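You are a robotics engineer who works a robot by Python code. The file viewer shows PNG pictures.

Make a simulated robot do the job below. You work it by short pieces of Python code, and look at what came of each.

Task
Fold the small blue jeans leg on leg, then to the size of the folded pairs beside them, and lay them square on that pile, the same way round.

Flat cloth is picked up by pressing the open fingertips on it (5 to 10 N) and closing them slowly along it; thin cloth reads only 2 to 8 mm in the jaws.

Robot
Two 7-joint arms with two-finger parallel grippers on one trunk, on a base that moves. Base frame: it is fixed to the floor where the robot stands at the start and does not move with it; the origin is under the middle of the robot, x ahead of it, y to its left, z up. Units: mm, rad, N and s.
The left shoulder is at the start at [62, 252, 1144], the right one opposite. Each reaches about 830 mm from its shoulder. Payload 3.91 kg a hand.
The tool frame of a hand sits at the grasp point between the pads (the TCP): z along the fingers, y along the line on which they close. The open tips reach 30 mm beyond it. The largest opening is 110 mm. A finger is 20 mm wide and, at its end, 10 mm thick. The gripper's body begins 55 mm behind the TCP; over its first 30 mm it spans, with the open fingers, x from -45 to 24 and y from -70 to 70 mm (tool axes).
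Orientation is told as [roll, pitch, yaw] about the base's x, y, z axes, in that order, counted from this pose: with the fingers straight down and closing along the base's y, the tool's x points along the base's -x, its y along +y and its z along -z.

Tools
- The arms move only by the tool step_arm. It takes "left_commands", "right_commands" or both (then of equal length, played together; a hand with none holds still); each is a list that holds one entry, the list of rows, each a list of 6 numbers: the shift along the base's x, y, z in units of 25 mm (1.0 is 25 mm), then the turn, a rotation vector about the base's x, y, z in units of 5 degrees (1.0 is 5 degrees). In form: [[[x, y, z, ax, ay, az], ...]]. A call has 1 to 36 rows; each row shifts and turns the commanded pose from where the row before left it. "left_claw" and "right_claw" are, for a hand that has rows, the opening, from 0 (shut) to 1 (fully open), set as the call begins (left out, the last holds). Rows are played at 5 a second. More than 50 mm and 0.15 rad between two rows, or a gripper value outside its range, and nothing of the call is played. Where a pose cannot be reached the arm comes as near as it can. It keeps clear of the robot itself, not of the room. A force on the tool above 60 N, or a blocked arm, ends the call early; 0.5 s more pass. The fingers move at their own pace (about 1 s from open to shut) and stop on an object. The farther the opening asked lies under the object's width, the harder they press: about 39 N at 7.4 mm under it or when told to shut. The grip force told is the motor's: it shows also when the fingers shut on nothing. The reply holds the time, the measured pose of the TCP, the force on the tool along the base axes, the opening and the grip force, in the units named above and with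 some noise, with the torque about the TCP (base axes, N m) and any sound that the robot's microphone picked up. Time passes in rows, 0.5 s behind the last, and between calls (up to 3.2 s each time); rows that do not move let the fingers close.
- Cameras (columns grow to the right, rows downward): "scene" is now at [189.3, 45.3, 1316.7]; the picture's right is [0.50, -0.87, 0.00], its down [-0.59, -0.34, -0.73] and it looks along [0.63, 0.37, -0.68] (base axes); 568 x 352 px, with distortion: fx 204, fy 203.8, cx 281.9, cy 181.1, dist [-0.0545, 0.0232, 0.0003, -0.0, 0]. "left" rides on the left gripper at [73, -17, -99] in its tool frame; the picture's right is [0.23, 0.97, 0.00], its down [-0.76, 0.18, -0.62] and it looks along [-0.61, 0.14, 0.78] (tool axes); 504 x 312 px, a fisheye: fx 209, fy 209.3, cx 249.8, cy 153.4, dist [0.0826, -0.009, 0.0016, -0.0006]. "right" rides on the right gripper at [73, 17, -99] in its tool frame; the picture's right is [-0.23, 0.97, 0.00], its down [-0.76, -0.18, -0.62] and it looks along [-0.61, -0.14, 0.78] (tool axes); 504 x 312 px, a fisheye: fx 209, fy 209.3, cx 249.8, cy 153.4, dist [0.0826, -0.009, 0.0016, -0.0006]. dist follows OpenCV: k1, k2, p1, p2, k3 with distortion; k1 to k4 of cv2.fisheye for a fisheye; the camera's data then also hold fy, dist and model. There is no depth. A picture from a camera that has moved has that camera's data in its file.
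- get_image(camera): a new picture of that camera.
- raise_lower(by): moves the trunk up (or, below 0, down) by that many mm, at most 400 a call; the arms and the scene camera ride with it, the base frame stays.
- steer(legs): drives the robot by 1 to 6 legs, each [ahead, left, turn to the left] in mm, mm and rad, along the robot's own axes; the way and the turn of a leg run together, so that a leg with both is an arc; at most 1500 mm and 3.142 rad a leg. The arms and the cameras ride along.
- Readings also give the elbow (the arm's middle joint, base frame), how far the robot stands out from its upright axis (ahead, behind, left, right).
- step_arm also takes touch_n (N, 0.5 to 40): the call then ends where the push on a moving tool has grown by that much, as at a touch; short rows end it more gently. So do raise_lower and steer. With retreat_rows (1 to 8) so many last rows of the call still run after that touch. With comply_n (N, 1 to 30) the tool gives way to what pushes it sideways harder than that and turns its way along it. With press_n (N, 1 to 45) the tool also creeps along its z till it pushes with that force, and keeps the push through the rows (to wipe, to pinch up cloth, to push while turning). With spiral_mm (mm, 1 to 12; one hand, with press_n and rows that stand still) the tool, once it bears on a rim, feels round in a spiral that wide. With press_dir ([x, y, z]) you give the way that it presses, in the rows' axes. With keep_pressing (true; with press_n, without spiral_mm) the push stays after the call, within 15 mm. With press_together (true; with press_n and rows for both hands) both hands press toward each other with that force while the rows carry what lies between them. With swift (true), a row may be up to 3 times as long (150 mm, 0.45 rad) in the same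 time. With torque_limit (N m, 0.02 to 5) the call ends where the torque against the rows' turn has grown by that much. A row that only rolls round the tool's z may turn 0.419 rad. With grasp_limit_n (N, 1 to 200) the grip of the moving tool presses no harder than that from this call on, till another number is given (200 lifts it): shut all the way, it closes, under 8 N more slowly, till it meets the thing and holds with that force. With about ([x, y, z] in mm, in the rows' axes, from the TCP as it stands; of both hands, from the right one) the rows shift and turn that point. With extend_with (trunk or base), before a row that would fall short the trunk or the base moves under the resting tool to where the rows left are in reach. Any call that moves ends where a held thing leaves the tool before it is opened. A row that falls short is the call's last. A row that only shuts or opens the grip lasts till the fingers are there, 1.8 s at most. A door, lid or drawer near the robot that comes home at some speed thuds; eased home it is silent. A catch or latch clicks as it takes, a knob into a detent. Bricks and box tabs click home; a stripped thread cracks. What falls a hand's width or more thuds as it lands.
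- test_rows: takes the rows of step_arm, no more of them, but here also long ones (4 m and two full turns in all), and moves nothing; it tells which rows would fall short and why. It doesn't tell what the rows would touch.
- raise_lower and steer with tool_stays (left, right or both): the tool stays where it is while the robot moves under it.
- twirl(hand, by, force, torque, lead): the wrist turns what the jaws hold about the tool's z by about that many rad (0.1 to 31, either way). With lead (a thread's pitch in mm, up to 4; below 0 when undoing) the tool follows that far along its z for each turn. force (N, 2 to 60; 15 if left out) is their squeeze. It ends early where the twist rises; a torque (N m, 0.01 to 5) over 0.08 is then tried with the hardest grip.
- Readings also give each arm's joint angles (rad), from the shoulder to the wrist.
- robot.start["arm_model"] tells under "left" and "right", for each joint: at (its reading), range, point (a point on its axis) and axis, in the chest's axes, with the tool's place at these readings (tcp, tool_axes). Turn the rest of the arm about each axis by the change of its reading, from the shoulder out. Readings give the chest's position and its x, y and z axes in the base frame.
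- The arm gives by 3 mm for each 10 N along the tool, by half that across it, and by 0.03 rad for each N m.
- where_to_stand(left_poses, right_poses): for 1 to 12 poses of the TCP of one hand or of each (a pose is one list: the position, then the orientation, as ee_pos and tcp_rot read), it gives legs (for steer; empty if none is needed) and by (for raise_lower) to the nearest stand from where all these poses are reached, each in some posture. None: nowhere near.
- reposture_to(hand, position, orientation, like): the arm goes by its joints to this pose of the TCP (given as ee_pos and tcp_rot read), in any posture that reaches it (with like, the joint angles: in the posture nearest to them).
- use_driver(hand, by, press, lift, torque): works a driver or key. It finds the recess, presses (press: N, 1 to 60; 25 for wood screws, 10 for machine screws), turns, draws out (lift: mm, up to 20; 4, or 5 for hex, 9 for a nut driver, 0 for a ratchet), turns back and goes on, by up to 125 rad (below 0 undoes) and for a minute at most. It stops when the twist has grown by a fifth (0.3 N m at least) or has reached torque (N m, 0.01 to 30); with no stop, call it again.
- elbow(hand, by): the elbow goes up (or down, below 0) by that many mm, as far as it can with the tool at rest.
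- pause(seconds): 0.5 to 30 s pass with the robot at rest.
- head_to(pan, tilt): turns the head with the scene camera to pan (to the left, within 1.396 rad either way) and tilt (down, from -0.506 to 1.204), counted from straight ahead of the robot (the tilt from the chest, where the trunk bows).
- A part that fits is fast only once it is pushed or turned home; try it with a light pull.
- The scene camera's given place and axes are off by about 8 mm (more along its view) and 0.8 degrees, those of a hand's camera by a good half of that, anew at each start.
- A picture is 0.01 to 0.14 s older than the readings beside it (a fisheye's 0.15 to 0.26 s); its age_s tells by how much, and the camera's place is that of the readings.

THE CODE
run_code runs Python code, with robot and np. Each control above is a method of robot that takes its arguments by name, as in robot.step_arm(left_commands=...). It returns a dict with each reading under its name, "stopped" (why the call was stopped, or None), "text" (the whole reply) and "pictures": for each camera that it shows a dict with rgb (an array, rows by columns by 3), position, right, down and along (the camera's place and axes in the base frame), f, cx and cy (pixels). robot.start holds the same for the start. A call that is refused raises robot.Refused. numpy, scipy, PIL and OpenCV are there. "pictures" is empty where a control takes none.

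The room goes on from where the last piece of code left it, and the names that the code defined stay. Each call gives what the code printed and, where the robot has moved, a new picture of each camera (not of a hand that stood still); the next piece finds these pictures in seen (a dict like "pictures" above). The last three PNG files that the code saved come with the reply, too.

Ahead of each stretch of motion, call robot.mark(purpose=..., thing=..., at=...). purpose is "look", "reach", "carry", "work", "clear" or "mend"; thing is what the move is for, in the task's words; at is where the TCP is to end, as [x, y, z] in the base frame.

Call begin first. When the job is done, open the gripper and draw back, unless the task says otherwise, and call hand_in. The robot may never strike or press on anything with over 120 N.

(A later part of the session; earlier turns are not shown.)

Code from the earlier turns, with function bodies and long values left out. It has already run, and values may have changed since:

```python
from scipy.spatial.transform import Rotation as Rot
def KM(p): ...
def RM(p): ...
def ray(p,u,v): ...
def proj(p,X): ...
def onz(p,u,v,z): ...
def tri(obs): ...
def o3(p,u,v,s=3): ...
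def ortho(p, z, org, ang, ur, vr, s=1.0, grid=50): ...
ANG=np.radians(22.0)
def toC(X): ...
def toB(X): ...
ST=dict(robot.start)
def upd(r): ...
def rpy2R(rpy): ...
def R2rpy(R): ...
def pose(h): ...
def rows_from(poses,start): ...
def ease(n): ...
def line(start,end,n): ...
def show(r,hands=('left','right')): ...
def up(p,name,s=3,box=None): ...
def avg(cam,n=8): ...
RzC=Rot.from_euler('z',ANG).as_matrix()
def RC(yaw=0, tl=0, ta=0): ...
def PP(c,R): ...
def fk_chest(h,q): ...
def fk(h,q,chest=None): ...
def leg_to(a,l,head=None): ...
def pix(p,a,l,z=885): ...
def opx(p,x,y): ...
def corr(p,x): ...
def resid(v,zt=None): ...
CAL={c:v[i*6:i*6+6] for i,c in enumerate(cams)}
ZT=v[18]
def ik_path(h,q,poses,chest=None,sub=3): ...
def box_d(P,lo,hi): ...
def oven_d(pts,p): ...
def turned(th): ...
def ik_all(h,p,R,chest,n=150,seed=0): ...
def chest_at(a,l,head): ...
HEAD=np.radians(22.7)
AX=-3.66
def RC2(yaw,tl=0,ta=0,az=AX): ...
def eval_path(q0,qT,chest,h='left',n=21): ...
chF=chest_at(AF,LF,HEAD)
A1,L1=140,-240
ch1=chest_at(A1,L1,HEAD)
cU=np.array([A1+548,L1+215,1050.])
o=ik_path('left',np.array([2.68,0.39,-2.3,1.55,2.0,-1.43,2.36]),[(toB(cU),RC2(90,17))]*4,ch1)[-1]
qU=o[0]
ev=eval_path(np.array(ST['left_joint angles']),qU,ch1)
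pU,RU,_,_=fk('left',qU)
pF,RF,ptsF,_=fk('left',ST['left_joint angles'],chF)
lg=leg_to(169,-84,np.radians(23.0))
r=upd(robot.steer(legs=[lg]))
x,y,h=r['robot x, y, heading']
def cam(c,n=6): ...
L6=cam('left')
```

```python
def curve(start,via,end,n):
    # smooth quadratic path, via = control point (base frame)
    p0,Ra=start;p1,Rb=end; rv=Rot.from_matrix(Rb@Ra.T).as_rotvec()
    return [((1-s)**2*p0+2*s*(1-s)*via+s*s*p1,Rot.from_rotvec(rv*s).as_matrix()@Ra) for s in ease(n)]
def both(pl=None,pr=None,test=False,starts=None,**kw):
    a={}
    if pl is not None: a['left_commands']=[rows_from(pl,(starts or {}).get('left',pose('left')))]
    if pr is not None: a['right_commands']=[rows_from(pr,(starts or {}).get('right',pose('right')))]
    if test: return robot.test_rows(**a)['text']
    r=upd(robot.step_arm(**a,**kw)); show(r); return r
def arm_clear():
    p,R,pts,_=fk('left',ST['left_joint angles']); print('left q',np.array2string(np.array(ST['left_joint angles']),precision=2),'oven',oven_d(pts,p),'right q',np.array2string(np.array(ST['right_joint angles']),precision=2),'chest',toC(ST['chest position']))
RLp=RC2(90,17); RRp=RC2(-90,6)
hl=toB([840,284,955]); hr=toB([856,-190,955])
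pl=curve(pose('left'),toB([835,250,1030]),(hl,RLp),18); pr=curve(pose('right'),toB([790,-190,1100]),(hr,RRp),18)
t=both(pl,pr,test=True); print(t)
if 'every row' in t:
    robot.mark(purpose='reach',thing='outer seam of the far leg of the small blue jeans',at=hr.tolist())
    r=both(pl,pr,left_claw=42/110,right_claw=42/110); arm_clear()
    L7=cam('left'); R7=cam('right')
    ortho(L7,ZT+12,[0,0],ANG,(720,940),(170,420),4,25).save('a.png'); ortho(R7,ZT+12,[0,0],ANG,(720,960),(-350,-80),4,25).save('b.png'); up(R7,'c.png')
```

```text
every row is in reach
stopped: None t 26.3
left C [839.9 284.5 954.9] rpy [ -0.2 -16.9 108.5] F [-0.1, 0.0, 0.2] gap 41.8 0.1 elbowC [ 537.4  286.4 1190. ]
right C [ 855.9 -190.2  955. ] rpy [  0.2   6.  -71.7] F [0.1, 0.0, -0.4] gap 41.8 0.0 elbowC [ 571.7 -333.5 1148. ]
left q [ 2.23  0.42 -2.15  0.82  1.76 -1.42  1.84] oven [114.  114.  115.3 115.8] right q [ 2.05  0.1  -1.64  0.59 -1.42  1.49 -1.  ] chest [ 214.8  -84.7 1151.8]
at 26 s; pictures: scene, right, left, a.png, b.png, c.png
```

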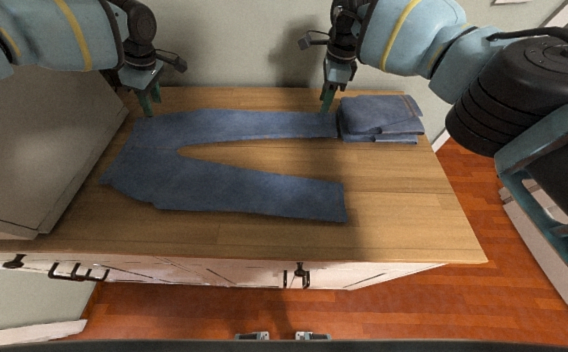

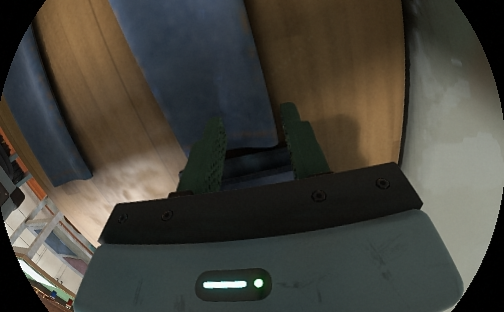

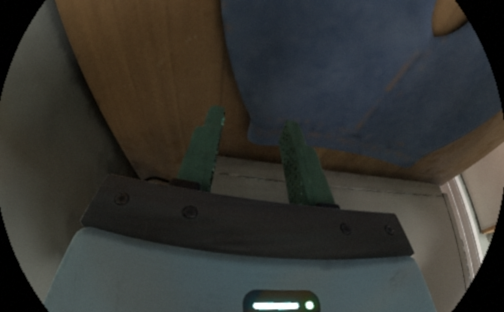

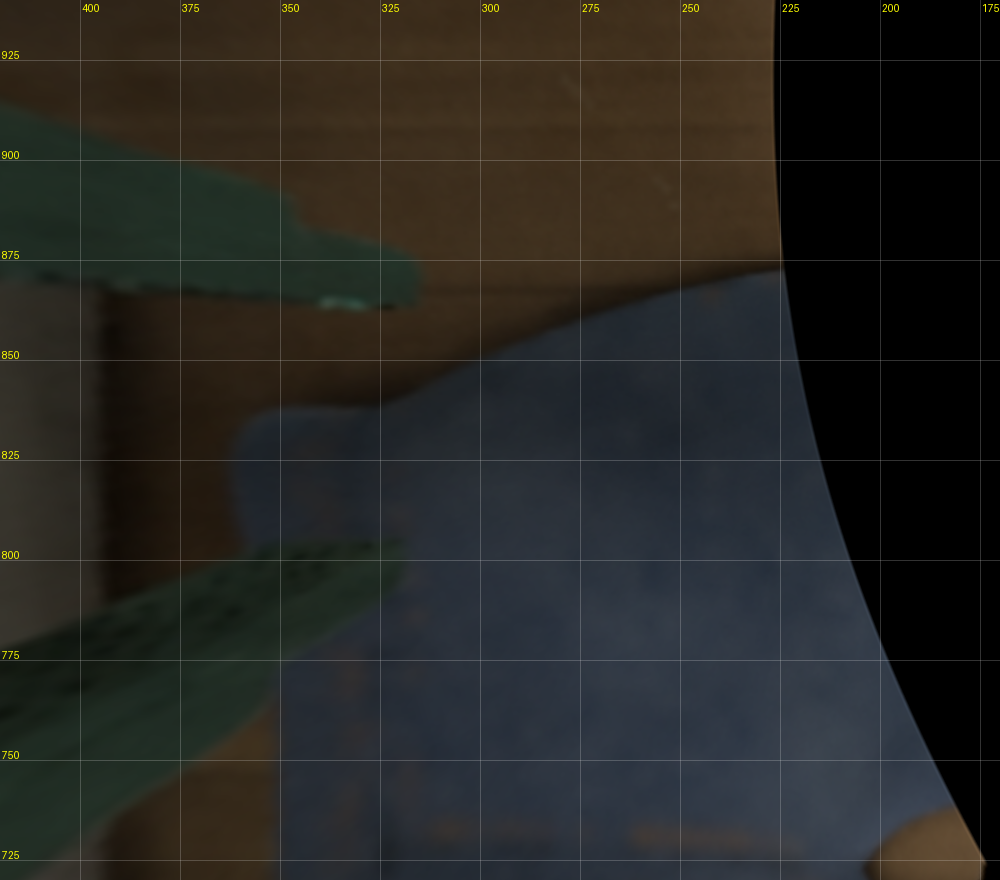

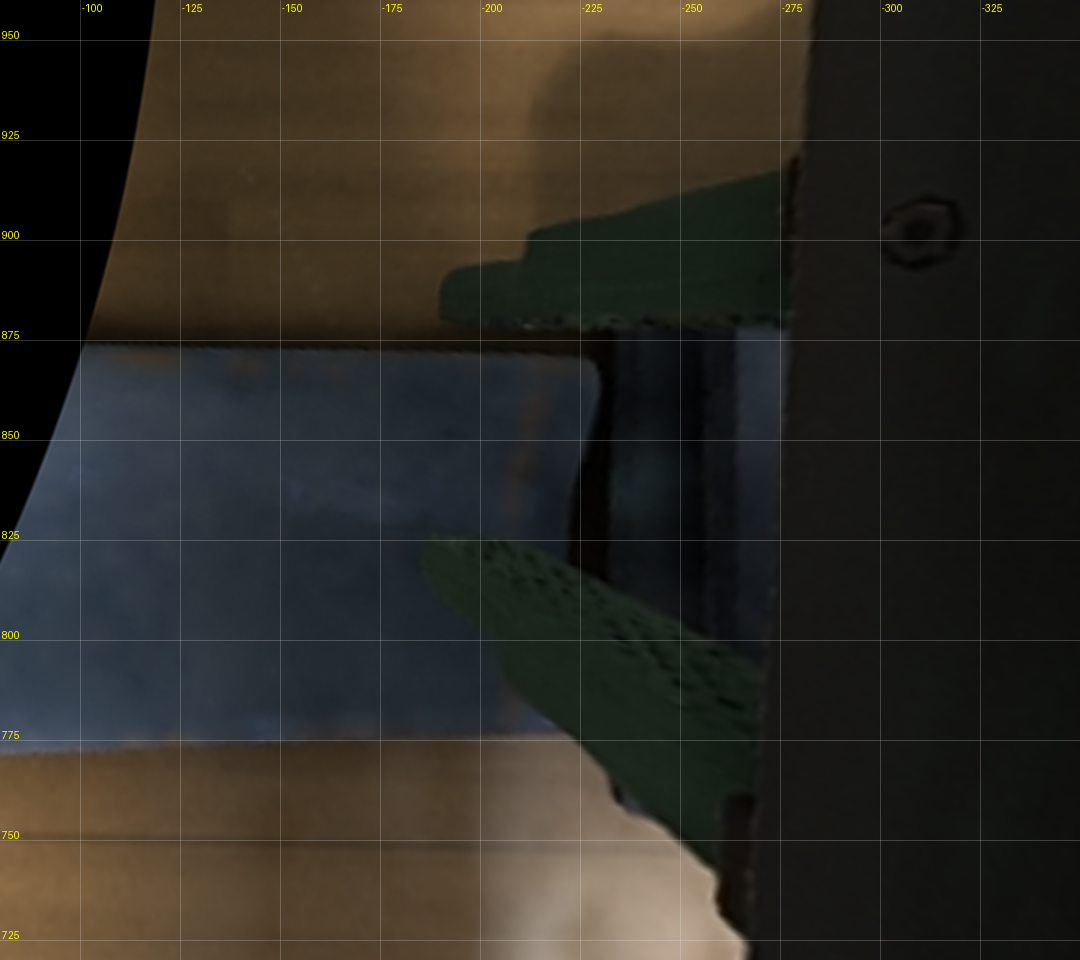

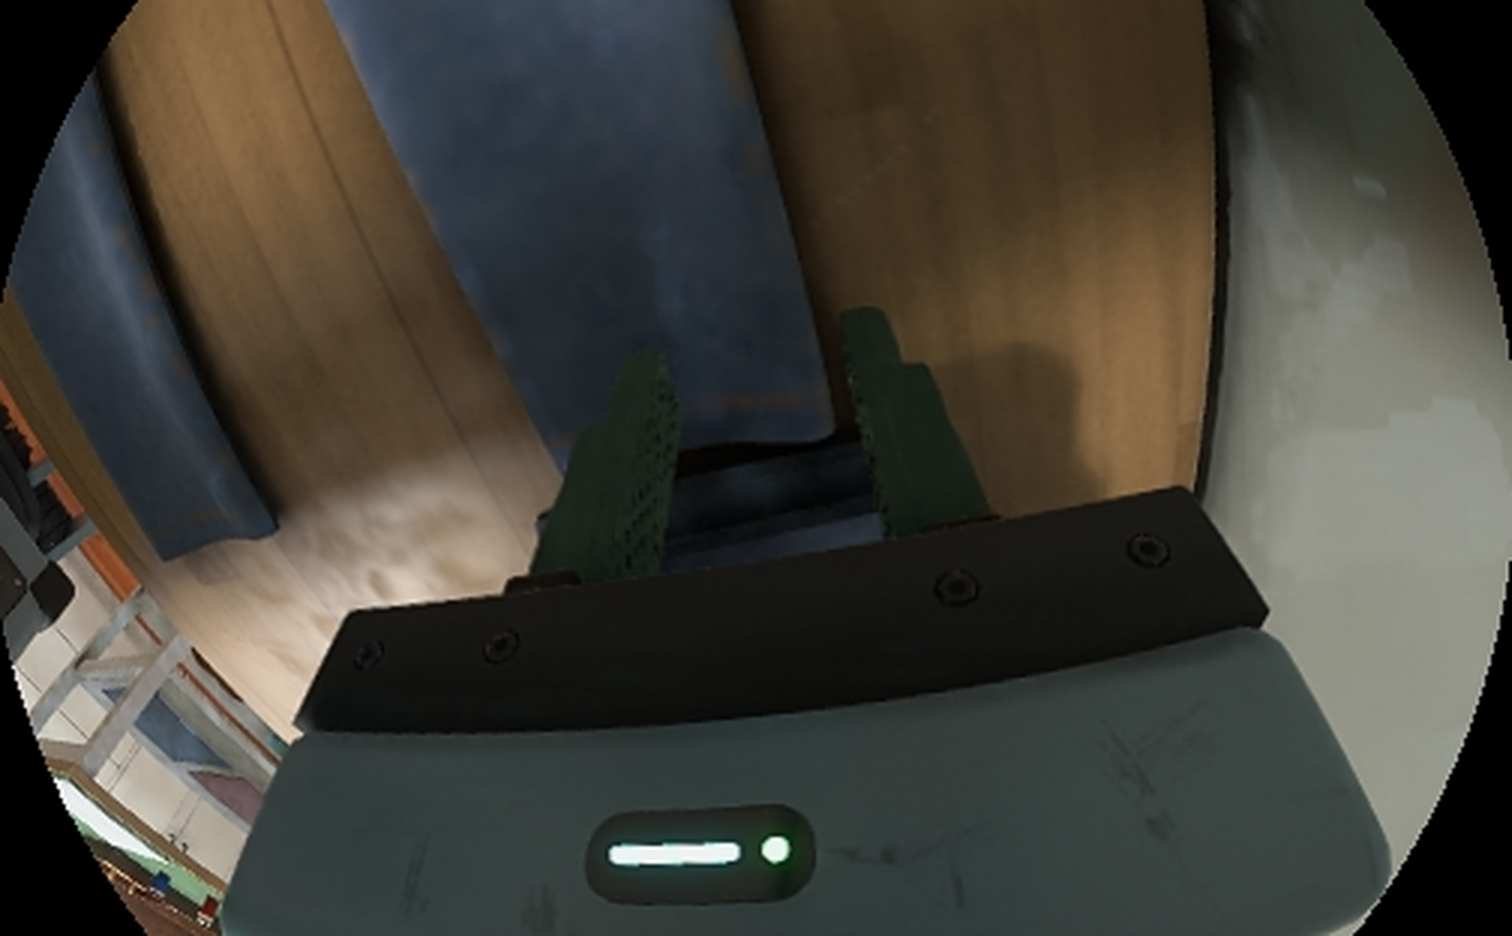

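```python
gl=toB([841,284,920]); gr=toB([857.5,-190,919])
robot.mark(purpose='reach',thing='outer seam of the far leg of the small blue jeans',at=toB([857.5,-190,910]).tolist())
r=both(line(pose('left'),(gl,RLp),5),line(pose('right'),(gr,RRp),5))
Z=[[[0.]*6]*4]
if not r['stopped']:
    r=upd(robot.step_arm(left_commands=Z,right_commands=Z,press_n=7)); print(r['text']); show(r); arm_clear()
up(cam('left',3),'a.png',5,(130,40,380,200)); up(cam('right',3),'b.png',5,(130,40,380,200))
```

```text
stopped: None t 28.0
left C [840.6 283.3 920.4] rpy [ -0.2 -16.9 108.5] F [0.1, 0.0, 0.2] gap 41.8 0.1 elbowC [ 540.5  283.  1170. ]
right C [ 857.2 -190.5  918.9] rpy [ -0.3   5.9 -71.8] F [-0.1, 0.2, -0.4] gap 41.8 0.1 elbowC [ 571.  -324.4 1128. ]
time: 28.9
left_ee_pos: [673.0, 578.4, 916.3]
left_tcp_rot: [-0.005, -0.293, 1.893]
left_wrist_force: [1.1, -1.2, 6.0]
left_mean force: [0.56, -0.8, 2.34]
left_wrist_torque: [-0.07, 0.12, 0.04]
left_finger_gap: 41.8
left_finger_force: 0.0
left_joint angles: [2.152, 0.41, -2.135, 0.789, 1.733, -1.368, 1.845]
left_elbow: [396.1, 464.9, 1165.9]
right_ee_pos: [865.4, 144.9, 913.4]
right_tcp_rot: [-0.003, 0.103, -1.251]
right_wrist_force: [1.4, -0.2, 6.8]
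right_mean force: [0.27, -0.18, 2.21]
right_wrist_torque: [-0.09, 0.09, 0.02]
right_finger_gap: 41.5
right_finger_force: 0.1
right_joint angles: [1.981, 0.059, -1.646, 0.508, -1.433, 1.443, -1.049]
right_elbow: [649.0, -83.0, 1125.0]
left joints allow a turn about the tool's z of: [4.712, -1.222]
right joints allow a turn about the tool's z of: [4.014, -1.92]
trunk travel left (down, up): [-406.0, 108.0]
robot x, y, heading: [193.9, -13.6, 0.403]
stands out: [740.0, 290.0, 430.0, 320.0]
chest position: [229.9, 1.3, 1151.9]
chest axes: [[0.8263, 0.3509, -0.4405], [-0.3907, 0.9205, 0.0003], [0.4056, 0.1718, 0.8977]]
head pan, tilt: [-0.002, 0.998]
stops so far: 1
stopped: None t 28.9
left C [840.7 284.2 916.3] rpy [ -0.3 -16.8 108.5] F [1.1, -1.2, 6.0] gap 41.8 0.0 elbowC [ 541.4  282.7 1165.9]
right C [ 856.7 -189.8  913.4] rpy [ -0.2   5.9 -71.7] F [1.4, -0.2, 6.8] gap 41.5 0.1 elbowC [ 570.6 -320.1 1125. ]
left q [ 2.15  0.41 -2.13  0.79  1.73 -1.37  1.84] oven [117.8 117.6 117.6 115.5] right q [ 1.98  0.06 -1.65  0.51 -1.43  1.44 -1.05] chest [ 213.6  -84.9 1151.9]
at 29 s; pictures: scene, right, left, a.png, b.png
```

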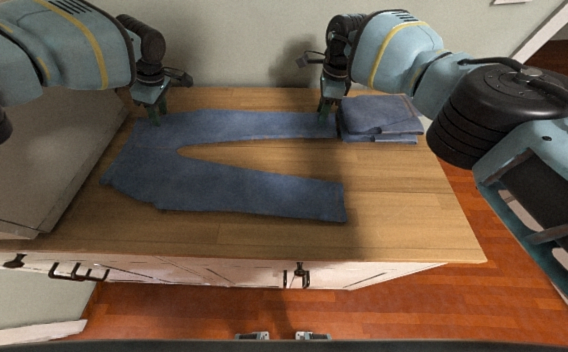

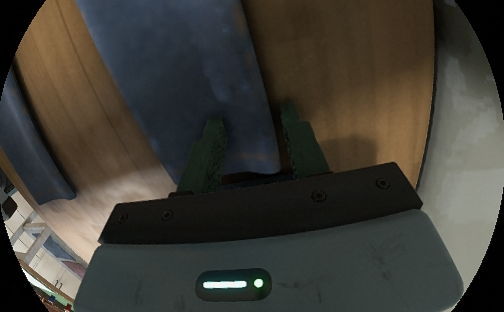

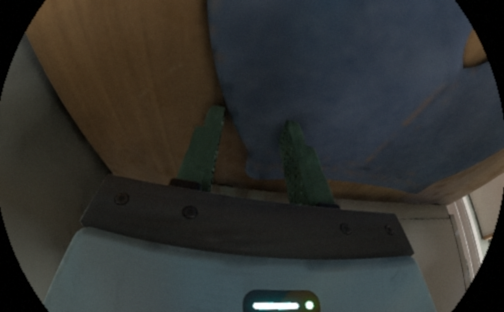

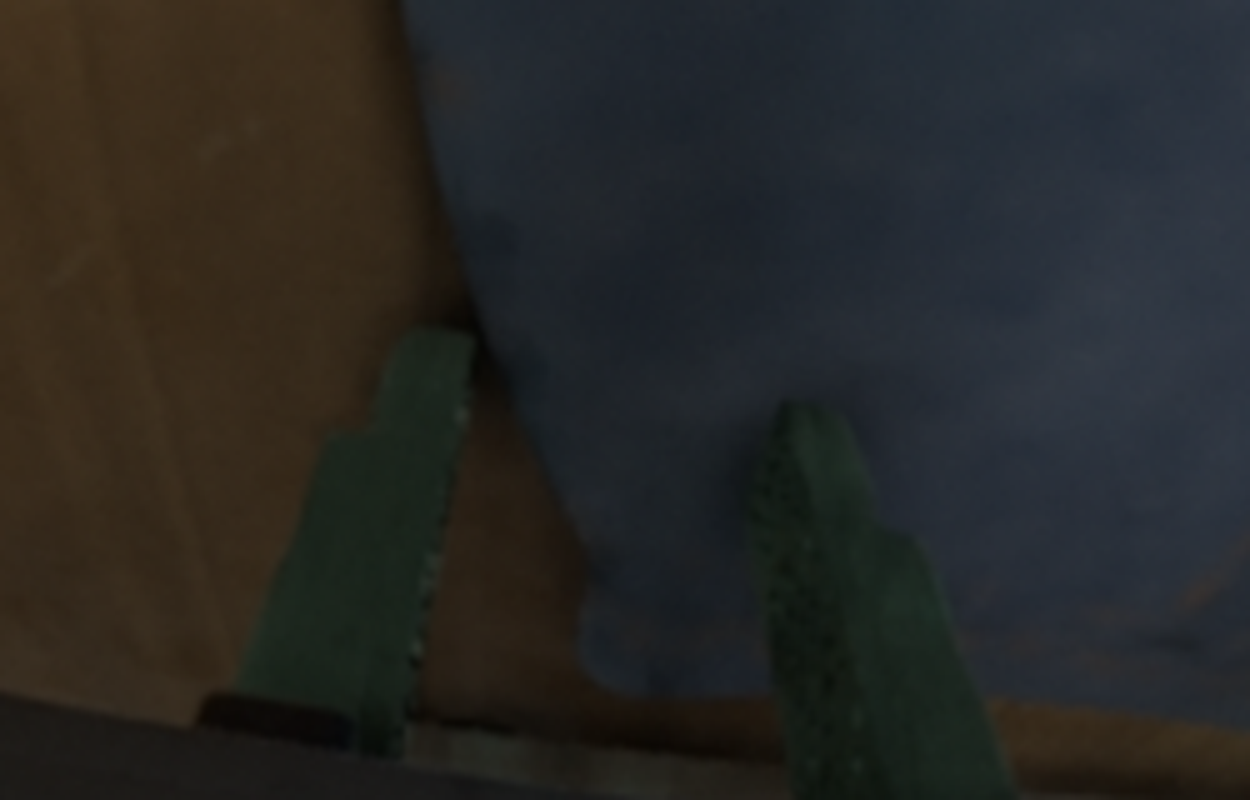

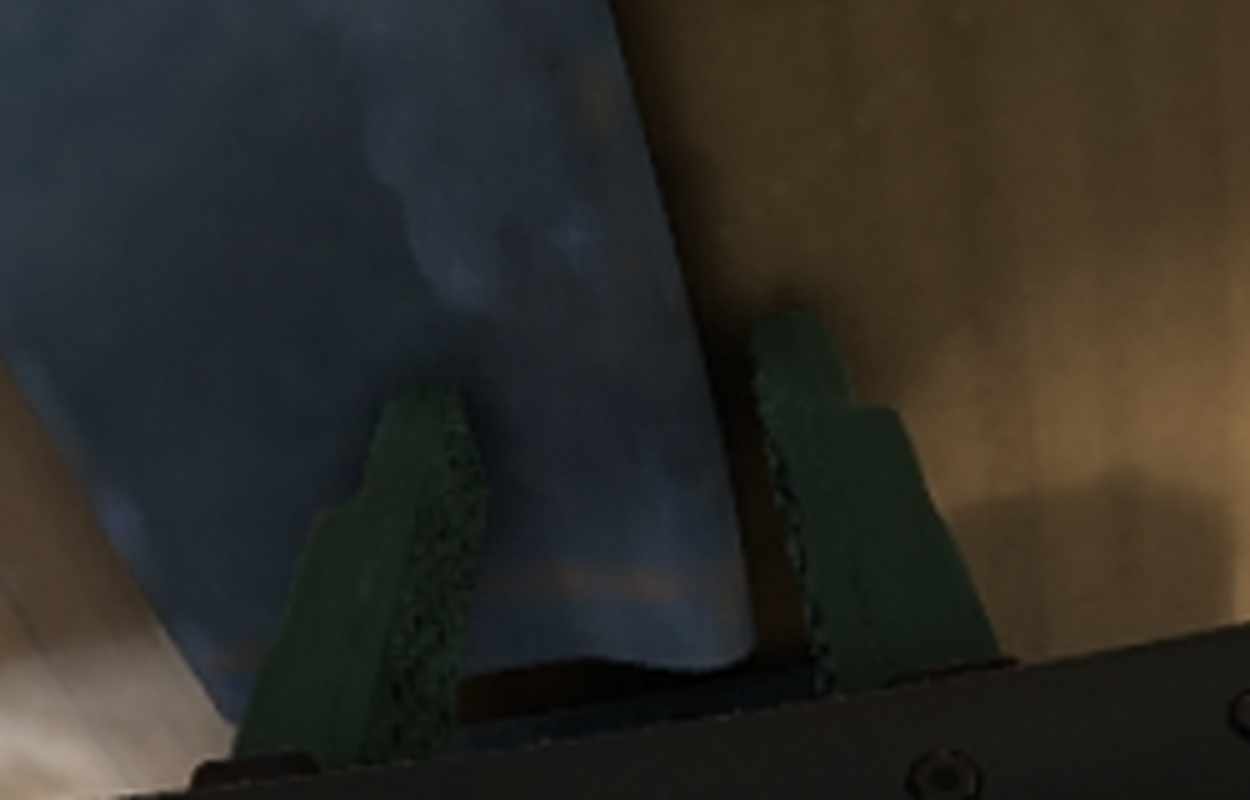

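```python
dA=RzC@Rot.from_euler('z',np.radians(AX)).as_matrix()@np.array([1.,0,0])   # across the fold axis, away from the robot
def shift_rows(v,n,pad=2): return [[[float(x) for x in v/25/n]+[0.,0,0]]*n+[[0.]*6]*pad]
robot.mark(purpose='work',thing='pinch the outer seam of the small blue jeans',at=toB([840,-189,913]).tolist())
rw=shift_rows(-17*dA,5,2)
r=upd(robot.step_arm(left_commands=rw,right_commands=rw,left_claw=0,right_claw=0,press_n=7,grasp_limit_n=30)); show(r)
up(cam('left',3),'a.png',5,(130,40,380,200)); up(cam('right',3),'b.png',5,(130,40,380,200)); up(cam('scene',3),'c.png',4,(80,60,450,240))
```

```text
stopped: None t 30.7
left C [824.4 285.7 916.5] rpy [ -0.1 -16.8 108.2] F [1.9, -0.3, 7.9] gap 3.5 37.2 elbowC [ 531.3  303.1 1176. ]
right C [ 840.4 -187.6  913.9] rpy [ -0.1   6.1 -71.5] F [-0.2, 2.3, 6.4] gap 3.8 38.8 elbowC [ 570.5 -355.3 1128. ]
at 31 s; pictures: scene, right, left, a.png, b.png, c.png
```

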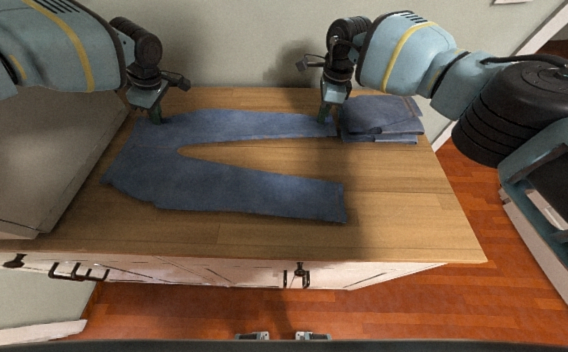

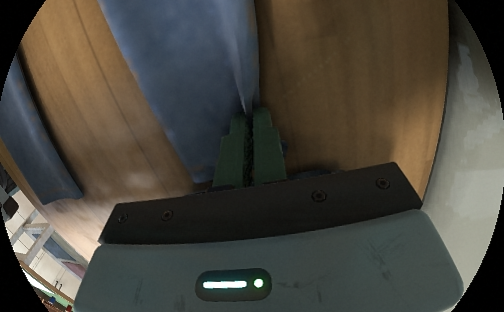

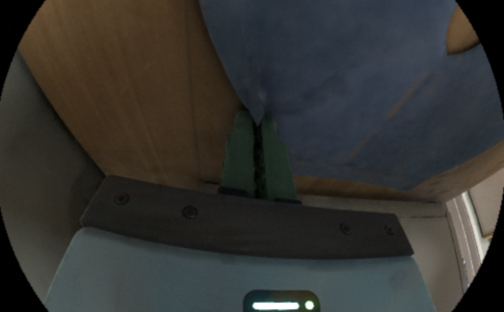

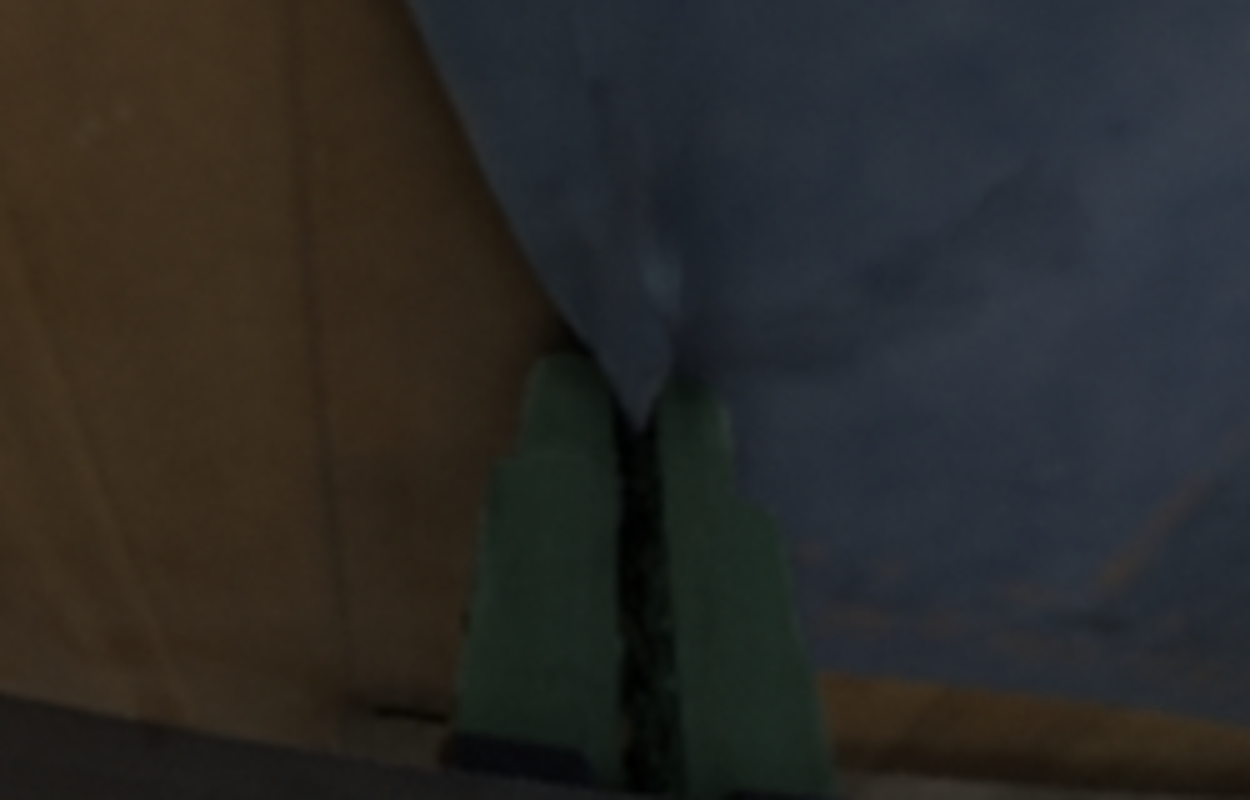

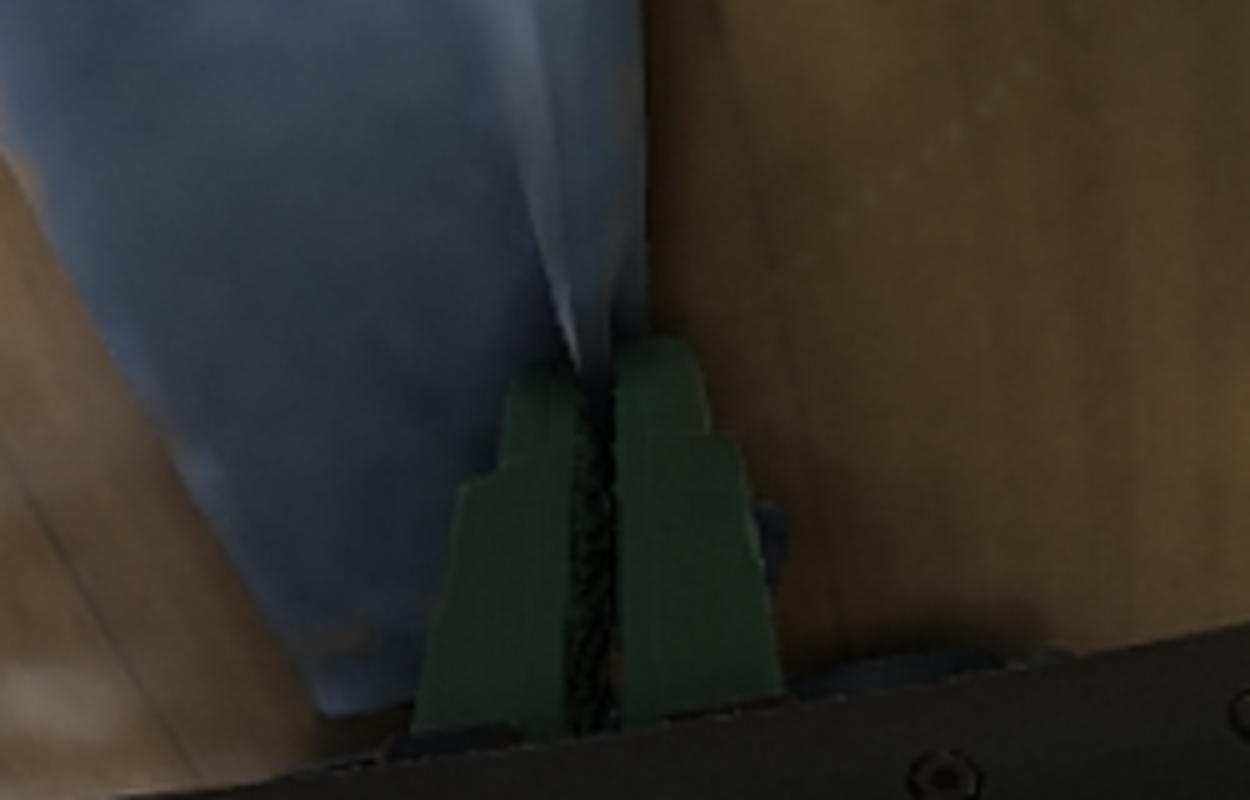

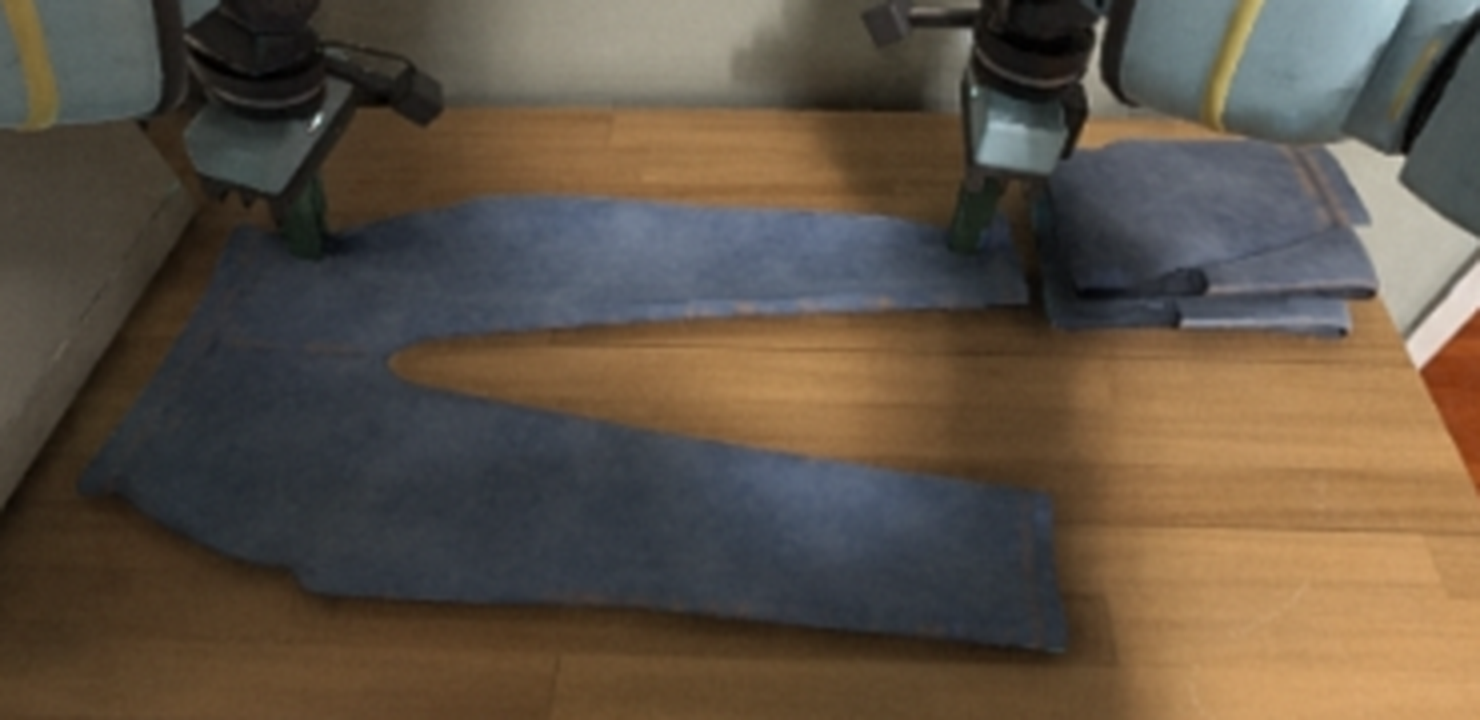

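```python
def tip(h): p,R=pose(h); return p+30*R[:,2]
def tcp_of(t,R): return (t-30*R[:,2],R)
tL0=tip('left'); tR0=tip('right'); print(toC(tL0),toC(tR0))
EZ=np.array([0,0,1.])
def arcpath(t0,r0,r1,h1,Rf,n):
    out=[]
    for s in ease(n):
        dr=(r1-r0)*(0.35*s+0.65*s*s); hh=h1*(1.25*s-0.25*s*s)
        out.append(tcp_of(t0+dr*dA+hh*EZ,Rf(s)))
    return out
pl=arcpath(tL0,93,66,62,lambda s:RC2(90,17+10*s,0),10); pr=arcpath(tR0,139,70,112,lambda s:RC2(-90,6,8*s),10)
o=ik_path('left',ST['left_joint angles'],pl); print([oven_d(x[2],p[0]).min().round() for x,p in zip(o,pl)],toC(o[-1][2][3]))
t=both(pl,pr,test=True); print(t)
if 'every row' in t and min(oven_d(x[2],p[0]).min() for x,p in zip(o,pl))>90:
    robot.mark(purpose='work',thing='fold the small blue jeans leg on leg',at=pr[-1][0].tolist())
    r=both(pl,pr); arm_clear(); up(cam('scene',3),'c.png',4,(80,40,450,240))
```

```text
[825.1 294.3 887.8] [ 840.6 -184.4  884.1]
[np.float64(98.0), np.float64(98.0), np.float64(97.0), np.float64(96.0), np.float64(95.0), np.float64(93.0), np.float64(91.0), np.float64(90.0), np.float64(88.0), np.float64(88.0)] [ 516.9  312.4 1225.2]
every row is in reach
at 31 s; pictures: scene
```

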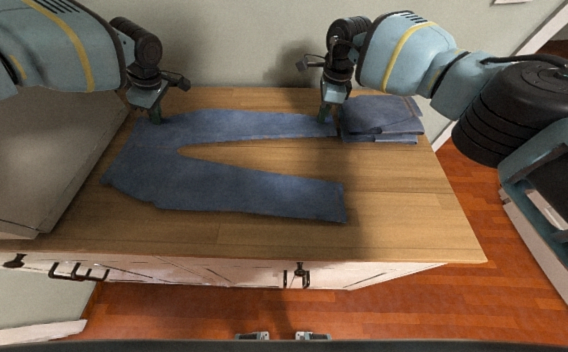

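```python
pl=arcpath(tL0,93,66,62,lambda s:RC2(90,17+11*s,-7*s*s),10)
o=ik_path('left',ST['left_joint angles'],pl); ds=[float(oven_d(x[2],p[0]).min().round()) for x,p in zip(o,pl)]; print(ds,toC(o[-1][2][3]))
t=both(pl,pr,test=True); print(t)
if 'every row' in t and min(ds)>95:
    robot.mark(purpose='work',thing='fold the small blue jeans leg on leg',at=pr[-1][0].tolist())
    r=both(pl,pr); arm_clear(); up(cam('scene',3),'c.png',4,(80,40,450,240))
```

```text
[98.0, 98.0, 99.0, 101.0, 103.0, 106.0, 109.0, 111.0, 113.0, 115.0] [ 532.3  285.3 1211.8]
every row is in reach
stopped: None t 33.3
left C [800.2 282.3 972.6] rpy [  7.  -28.3 108.3] F [1.1, -2.4, -0.3] gap 3.5 36.9 elbowC [ 533.1  291.3 1203.9]
right C [ 767.1 -182.5 1022.1] rpy [  7.8   6.  -71.8] F [-0.8, 2.1, -0.9] gap 3.8 39.6 elbowC [ 550.  -443.2 1192.9]
left q [ 2.28  0.44 -2.15  1.01  1.61 -1.62  2.01] oven [108.5 108.5 124.7 117.8] right q [ 2.19  0.43 -1.62  1.42 -1.5   1.45 -0.49] chest [ 214.9  -84.5 1151.5]
at 34 s; pictures: scene, right, left, c.png
```

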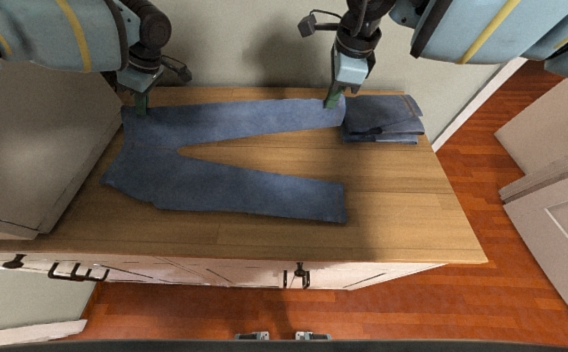

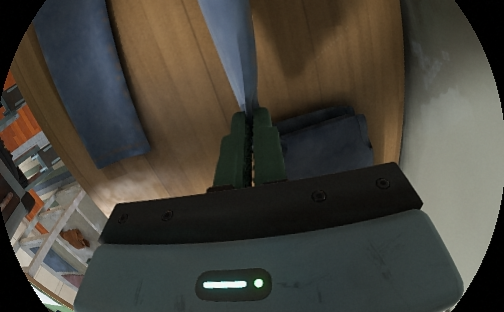

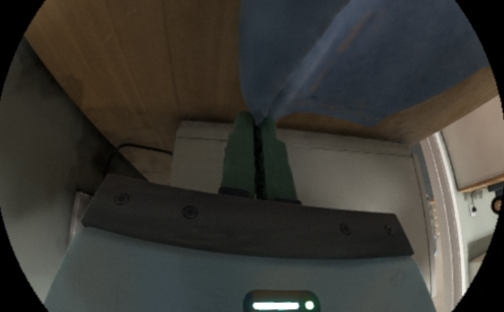

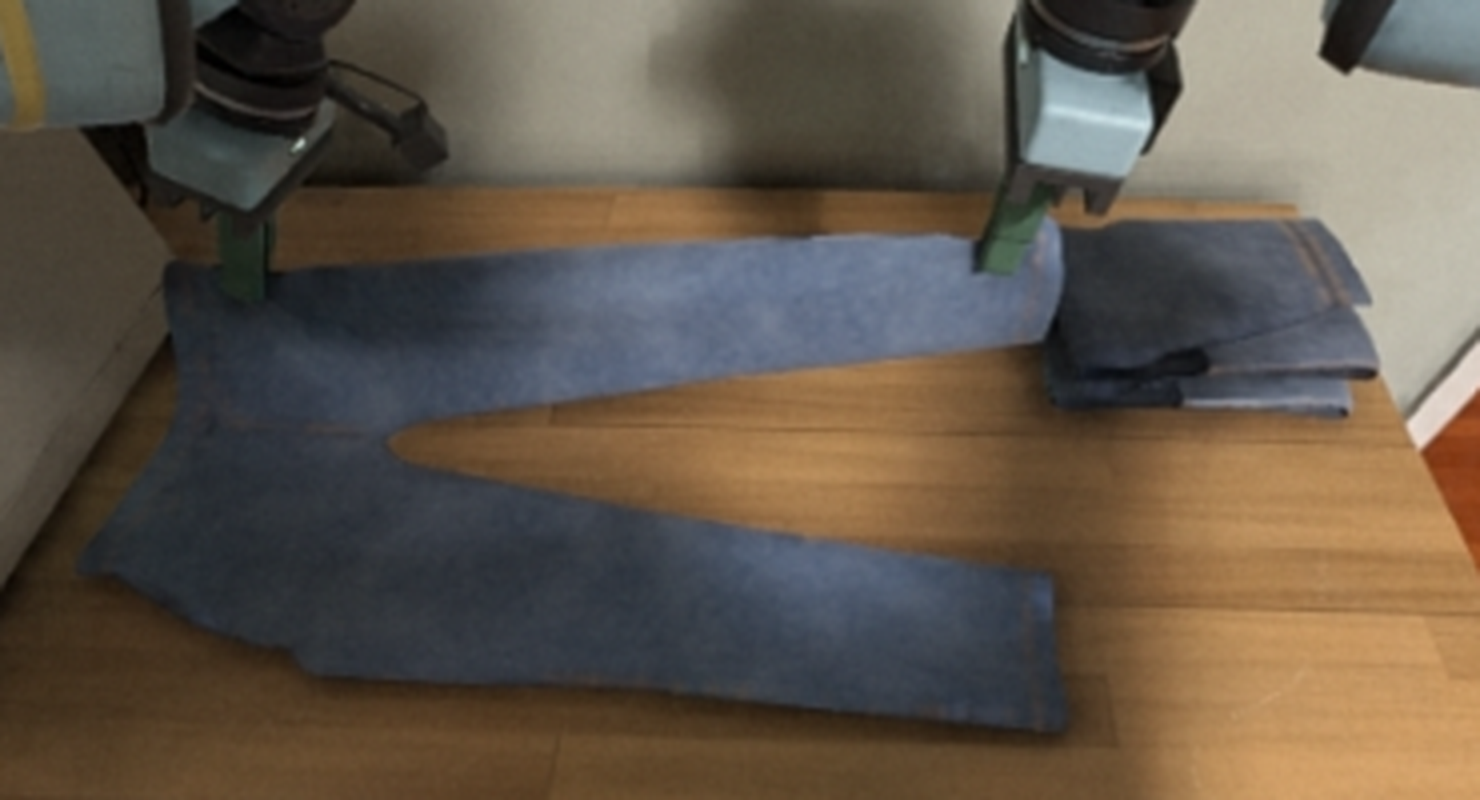

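```python
x,y,h=ST['robot x, y, heading']; d=-120*dA
lg=[float(d[0]*np.cos(h)+d[1]*np.sin(h)),float(-d[0]*np.sin(h)+d[1]*np.cos(h)),0.0]; print(lg)
robot.mark(purpose='work',thing='fold the small blue jeans leg on leg',at=(pose('right')[0]+d).tolist())
r=upd(robot.steer(legs=[lg])); show(r); arm_clear(); x,y,h=r['robot x, y, heading']; print(toC([x,y,0]),np.degrees(h)); print(toC(tip('left')),toC(tip('right')))
P7=cam('scene'); up(P7,'c.png',4,(80,40,450,240)); L8=cam('left',3); R8=cam('right',3); up(L8,'a.png'); up(R8,'b.png')
```

```text
[-119.58782576088645, 9.937400554665686, 0.0]
stopped: None t 35.2
left C [679.8 289.5 972.8] rpy [  6.9 -28.2 108.3] F [0.8, -2.3, 0.4] gap 3.5 37.1 elbowC [ 412.6  298.  1203. ]
right C [ 646.8 -175.8 1022.3] rpy [  7.9   6.  -71.8] F [-1.0, 2.3, -1.0] gap 3.8 38.8 elbowC [ 429.7 -436.9 1193.3]
left q [ 2.28  0.44 -2.15  1.    1.61 -1.62  2.  ] oven [120.7 110.1 117.  109.7] right q [ 2.19  0.43 -1.62  1.42 -1.5   1.45 -0.49] chest [  94.1  -77.  1151.8]
[ 48.7 -77.8   0. ] 23.09019914377218
[677.1 303.8 946.6] [ 651.2 -173.   992.7]
at 36 s; pictures: scene, right, left, c.png, a.png, b.png
```

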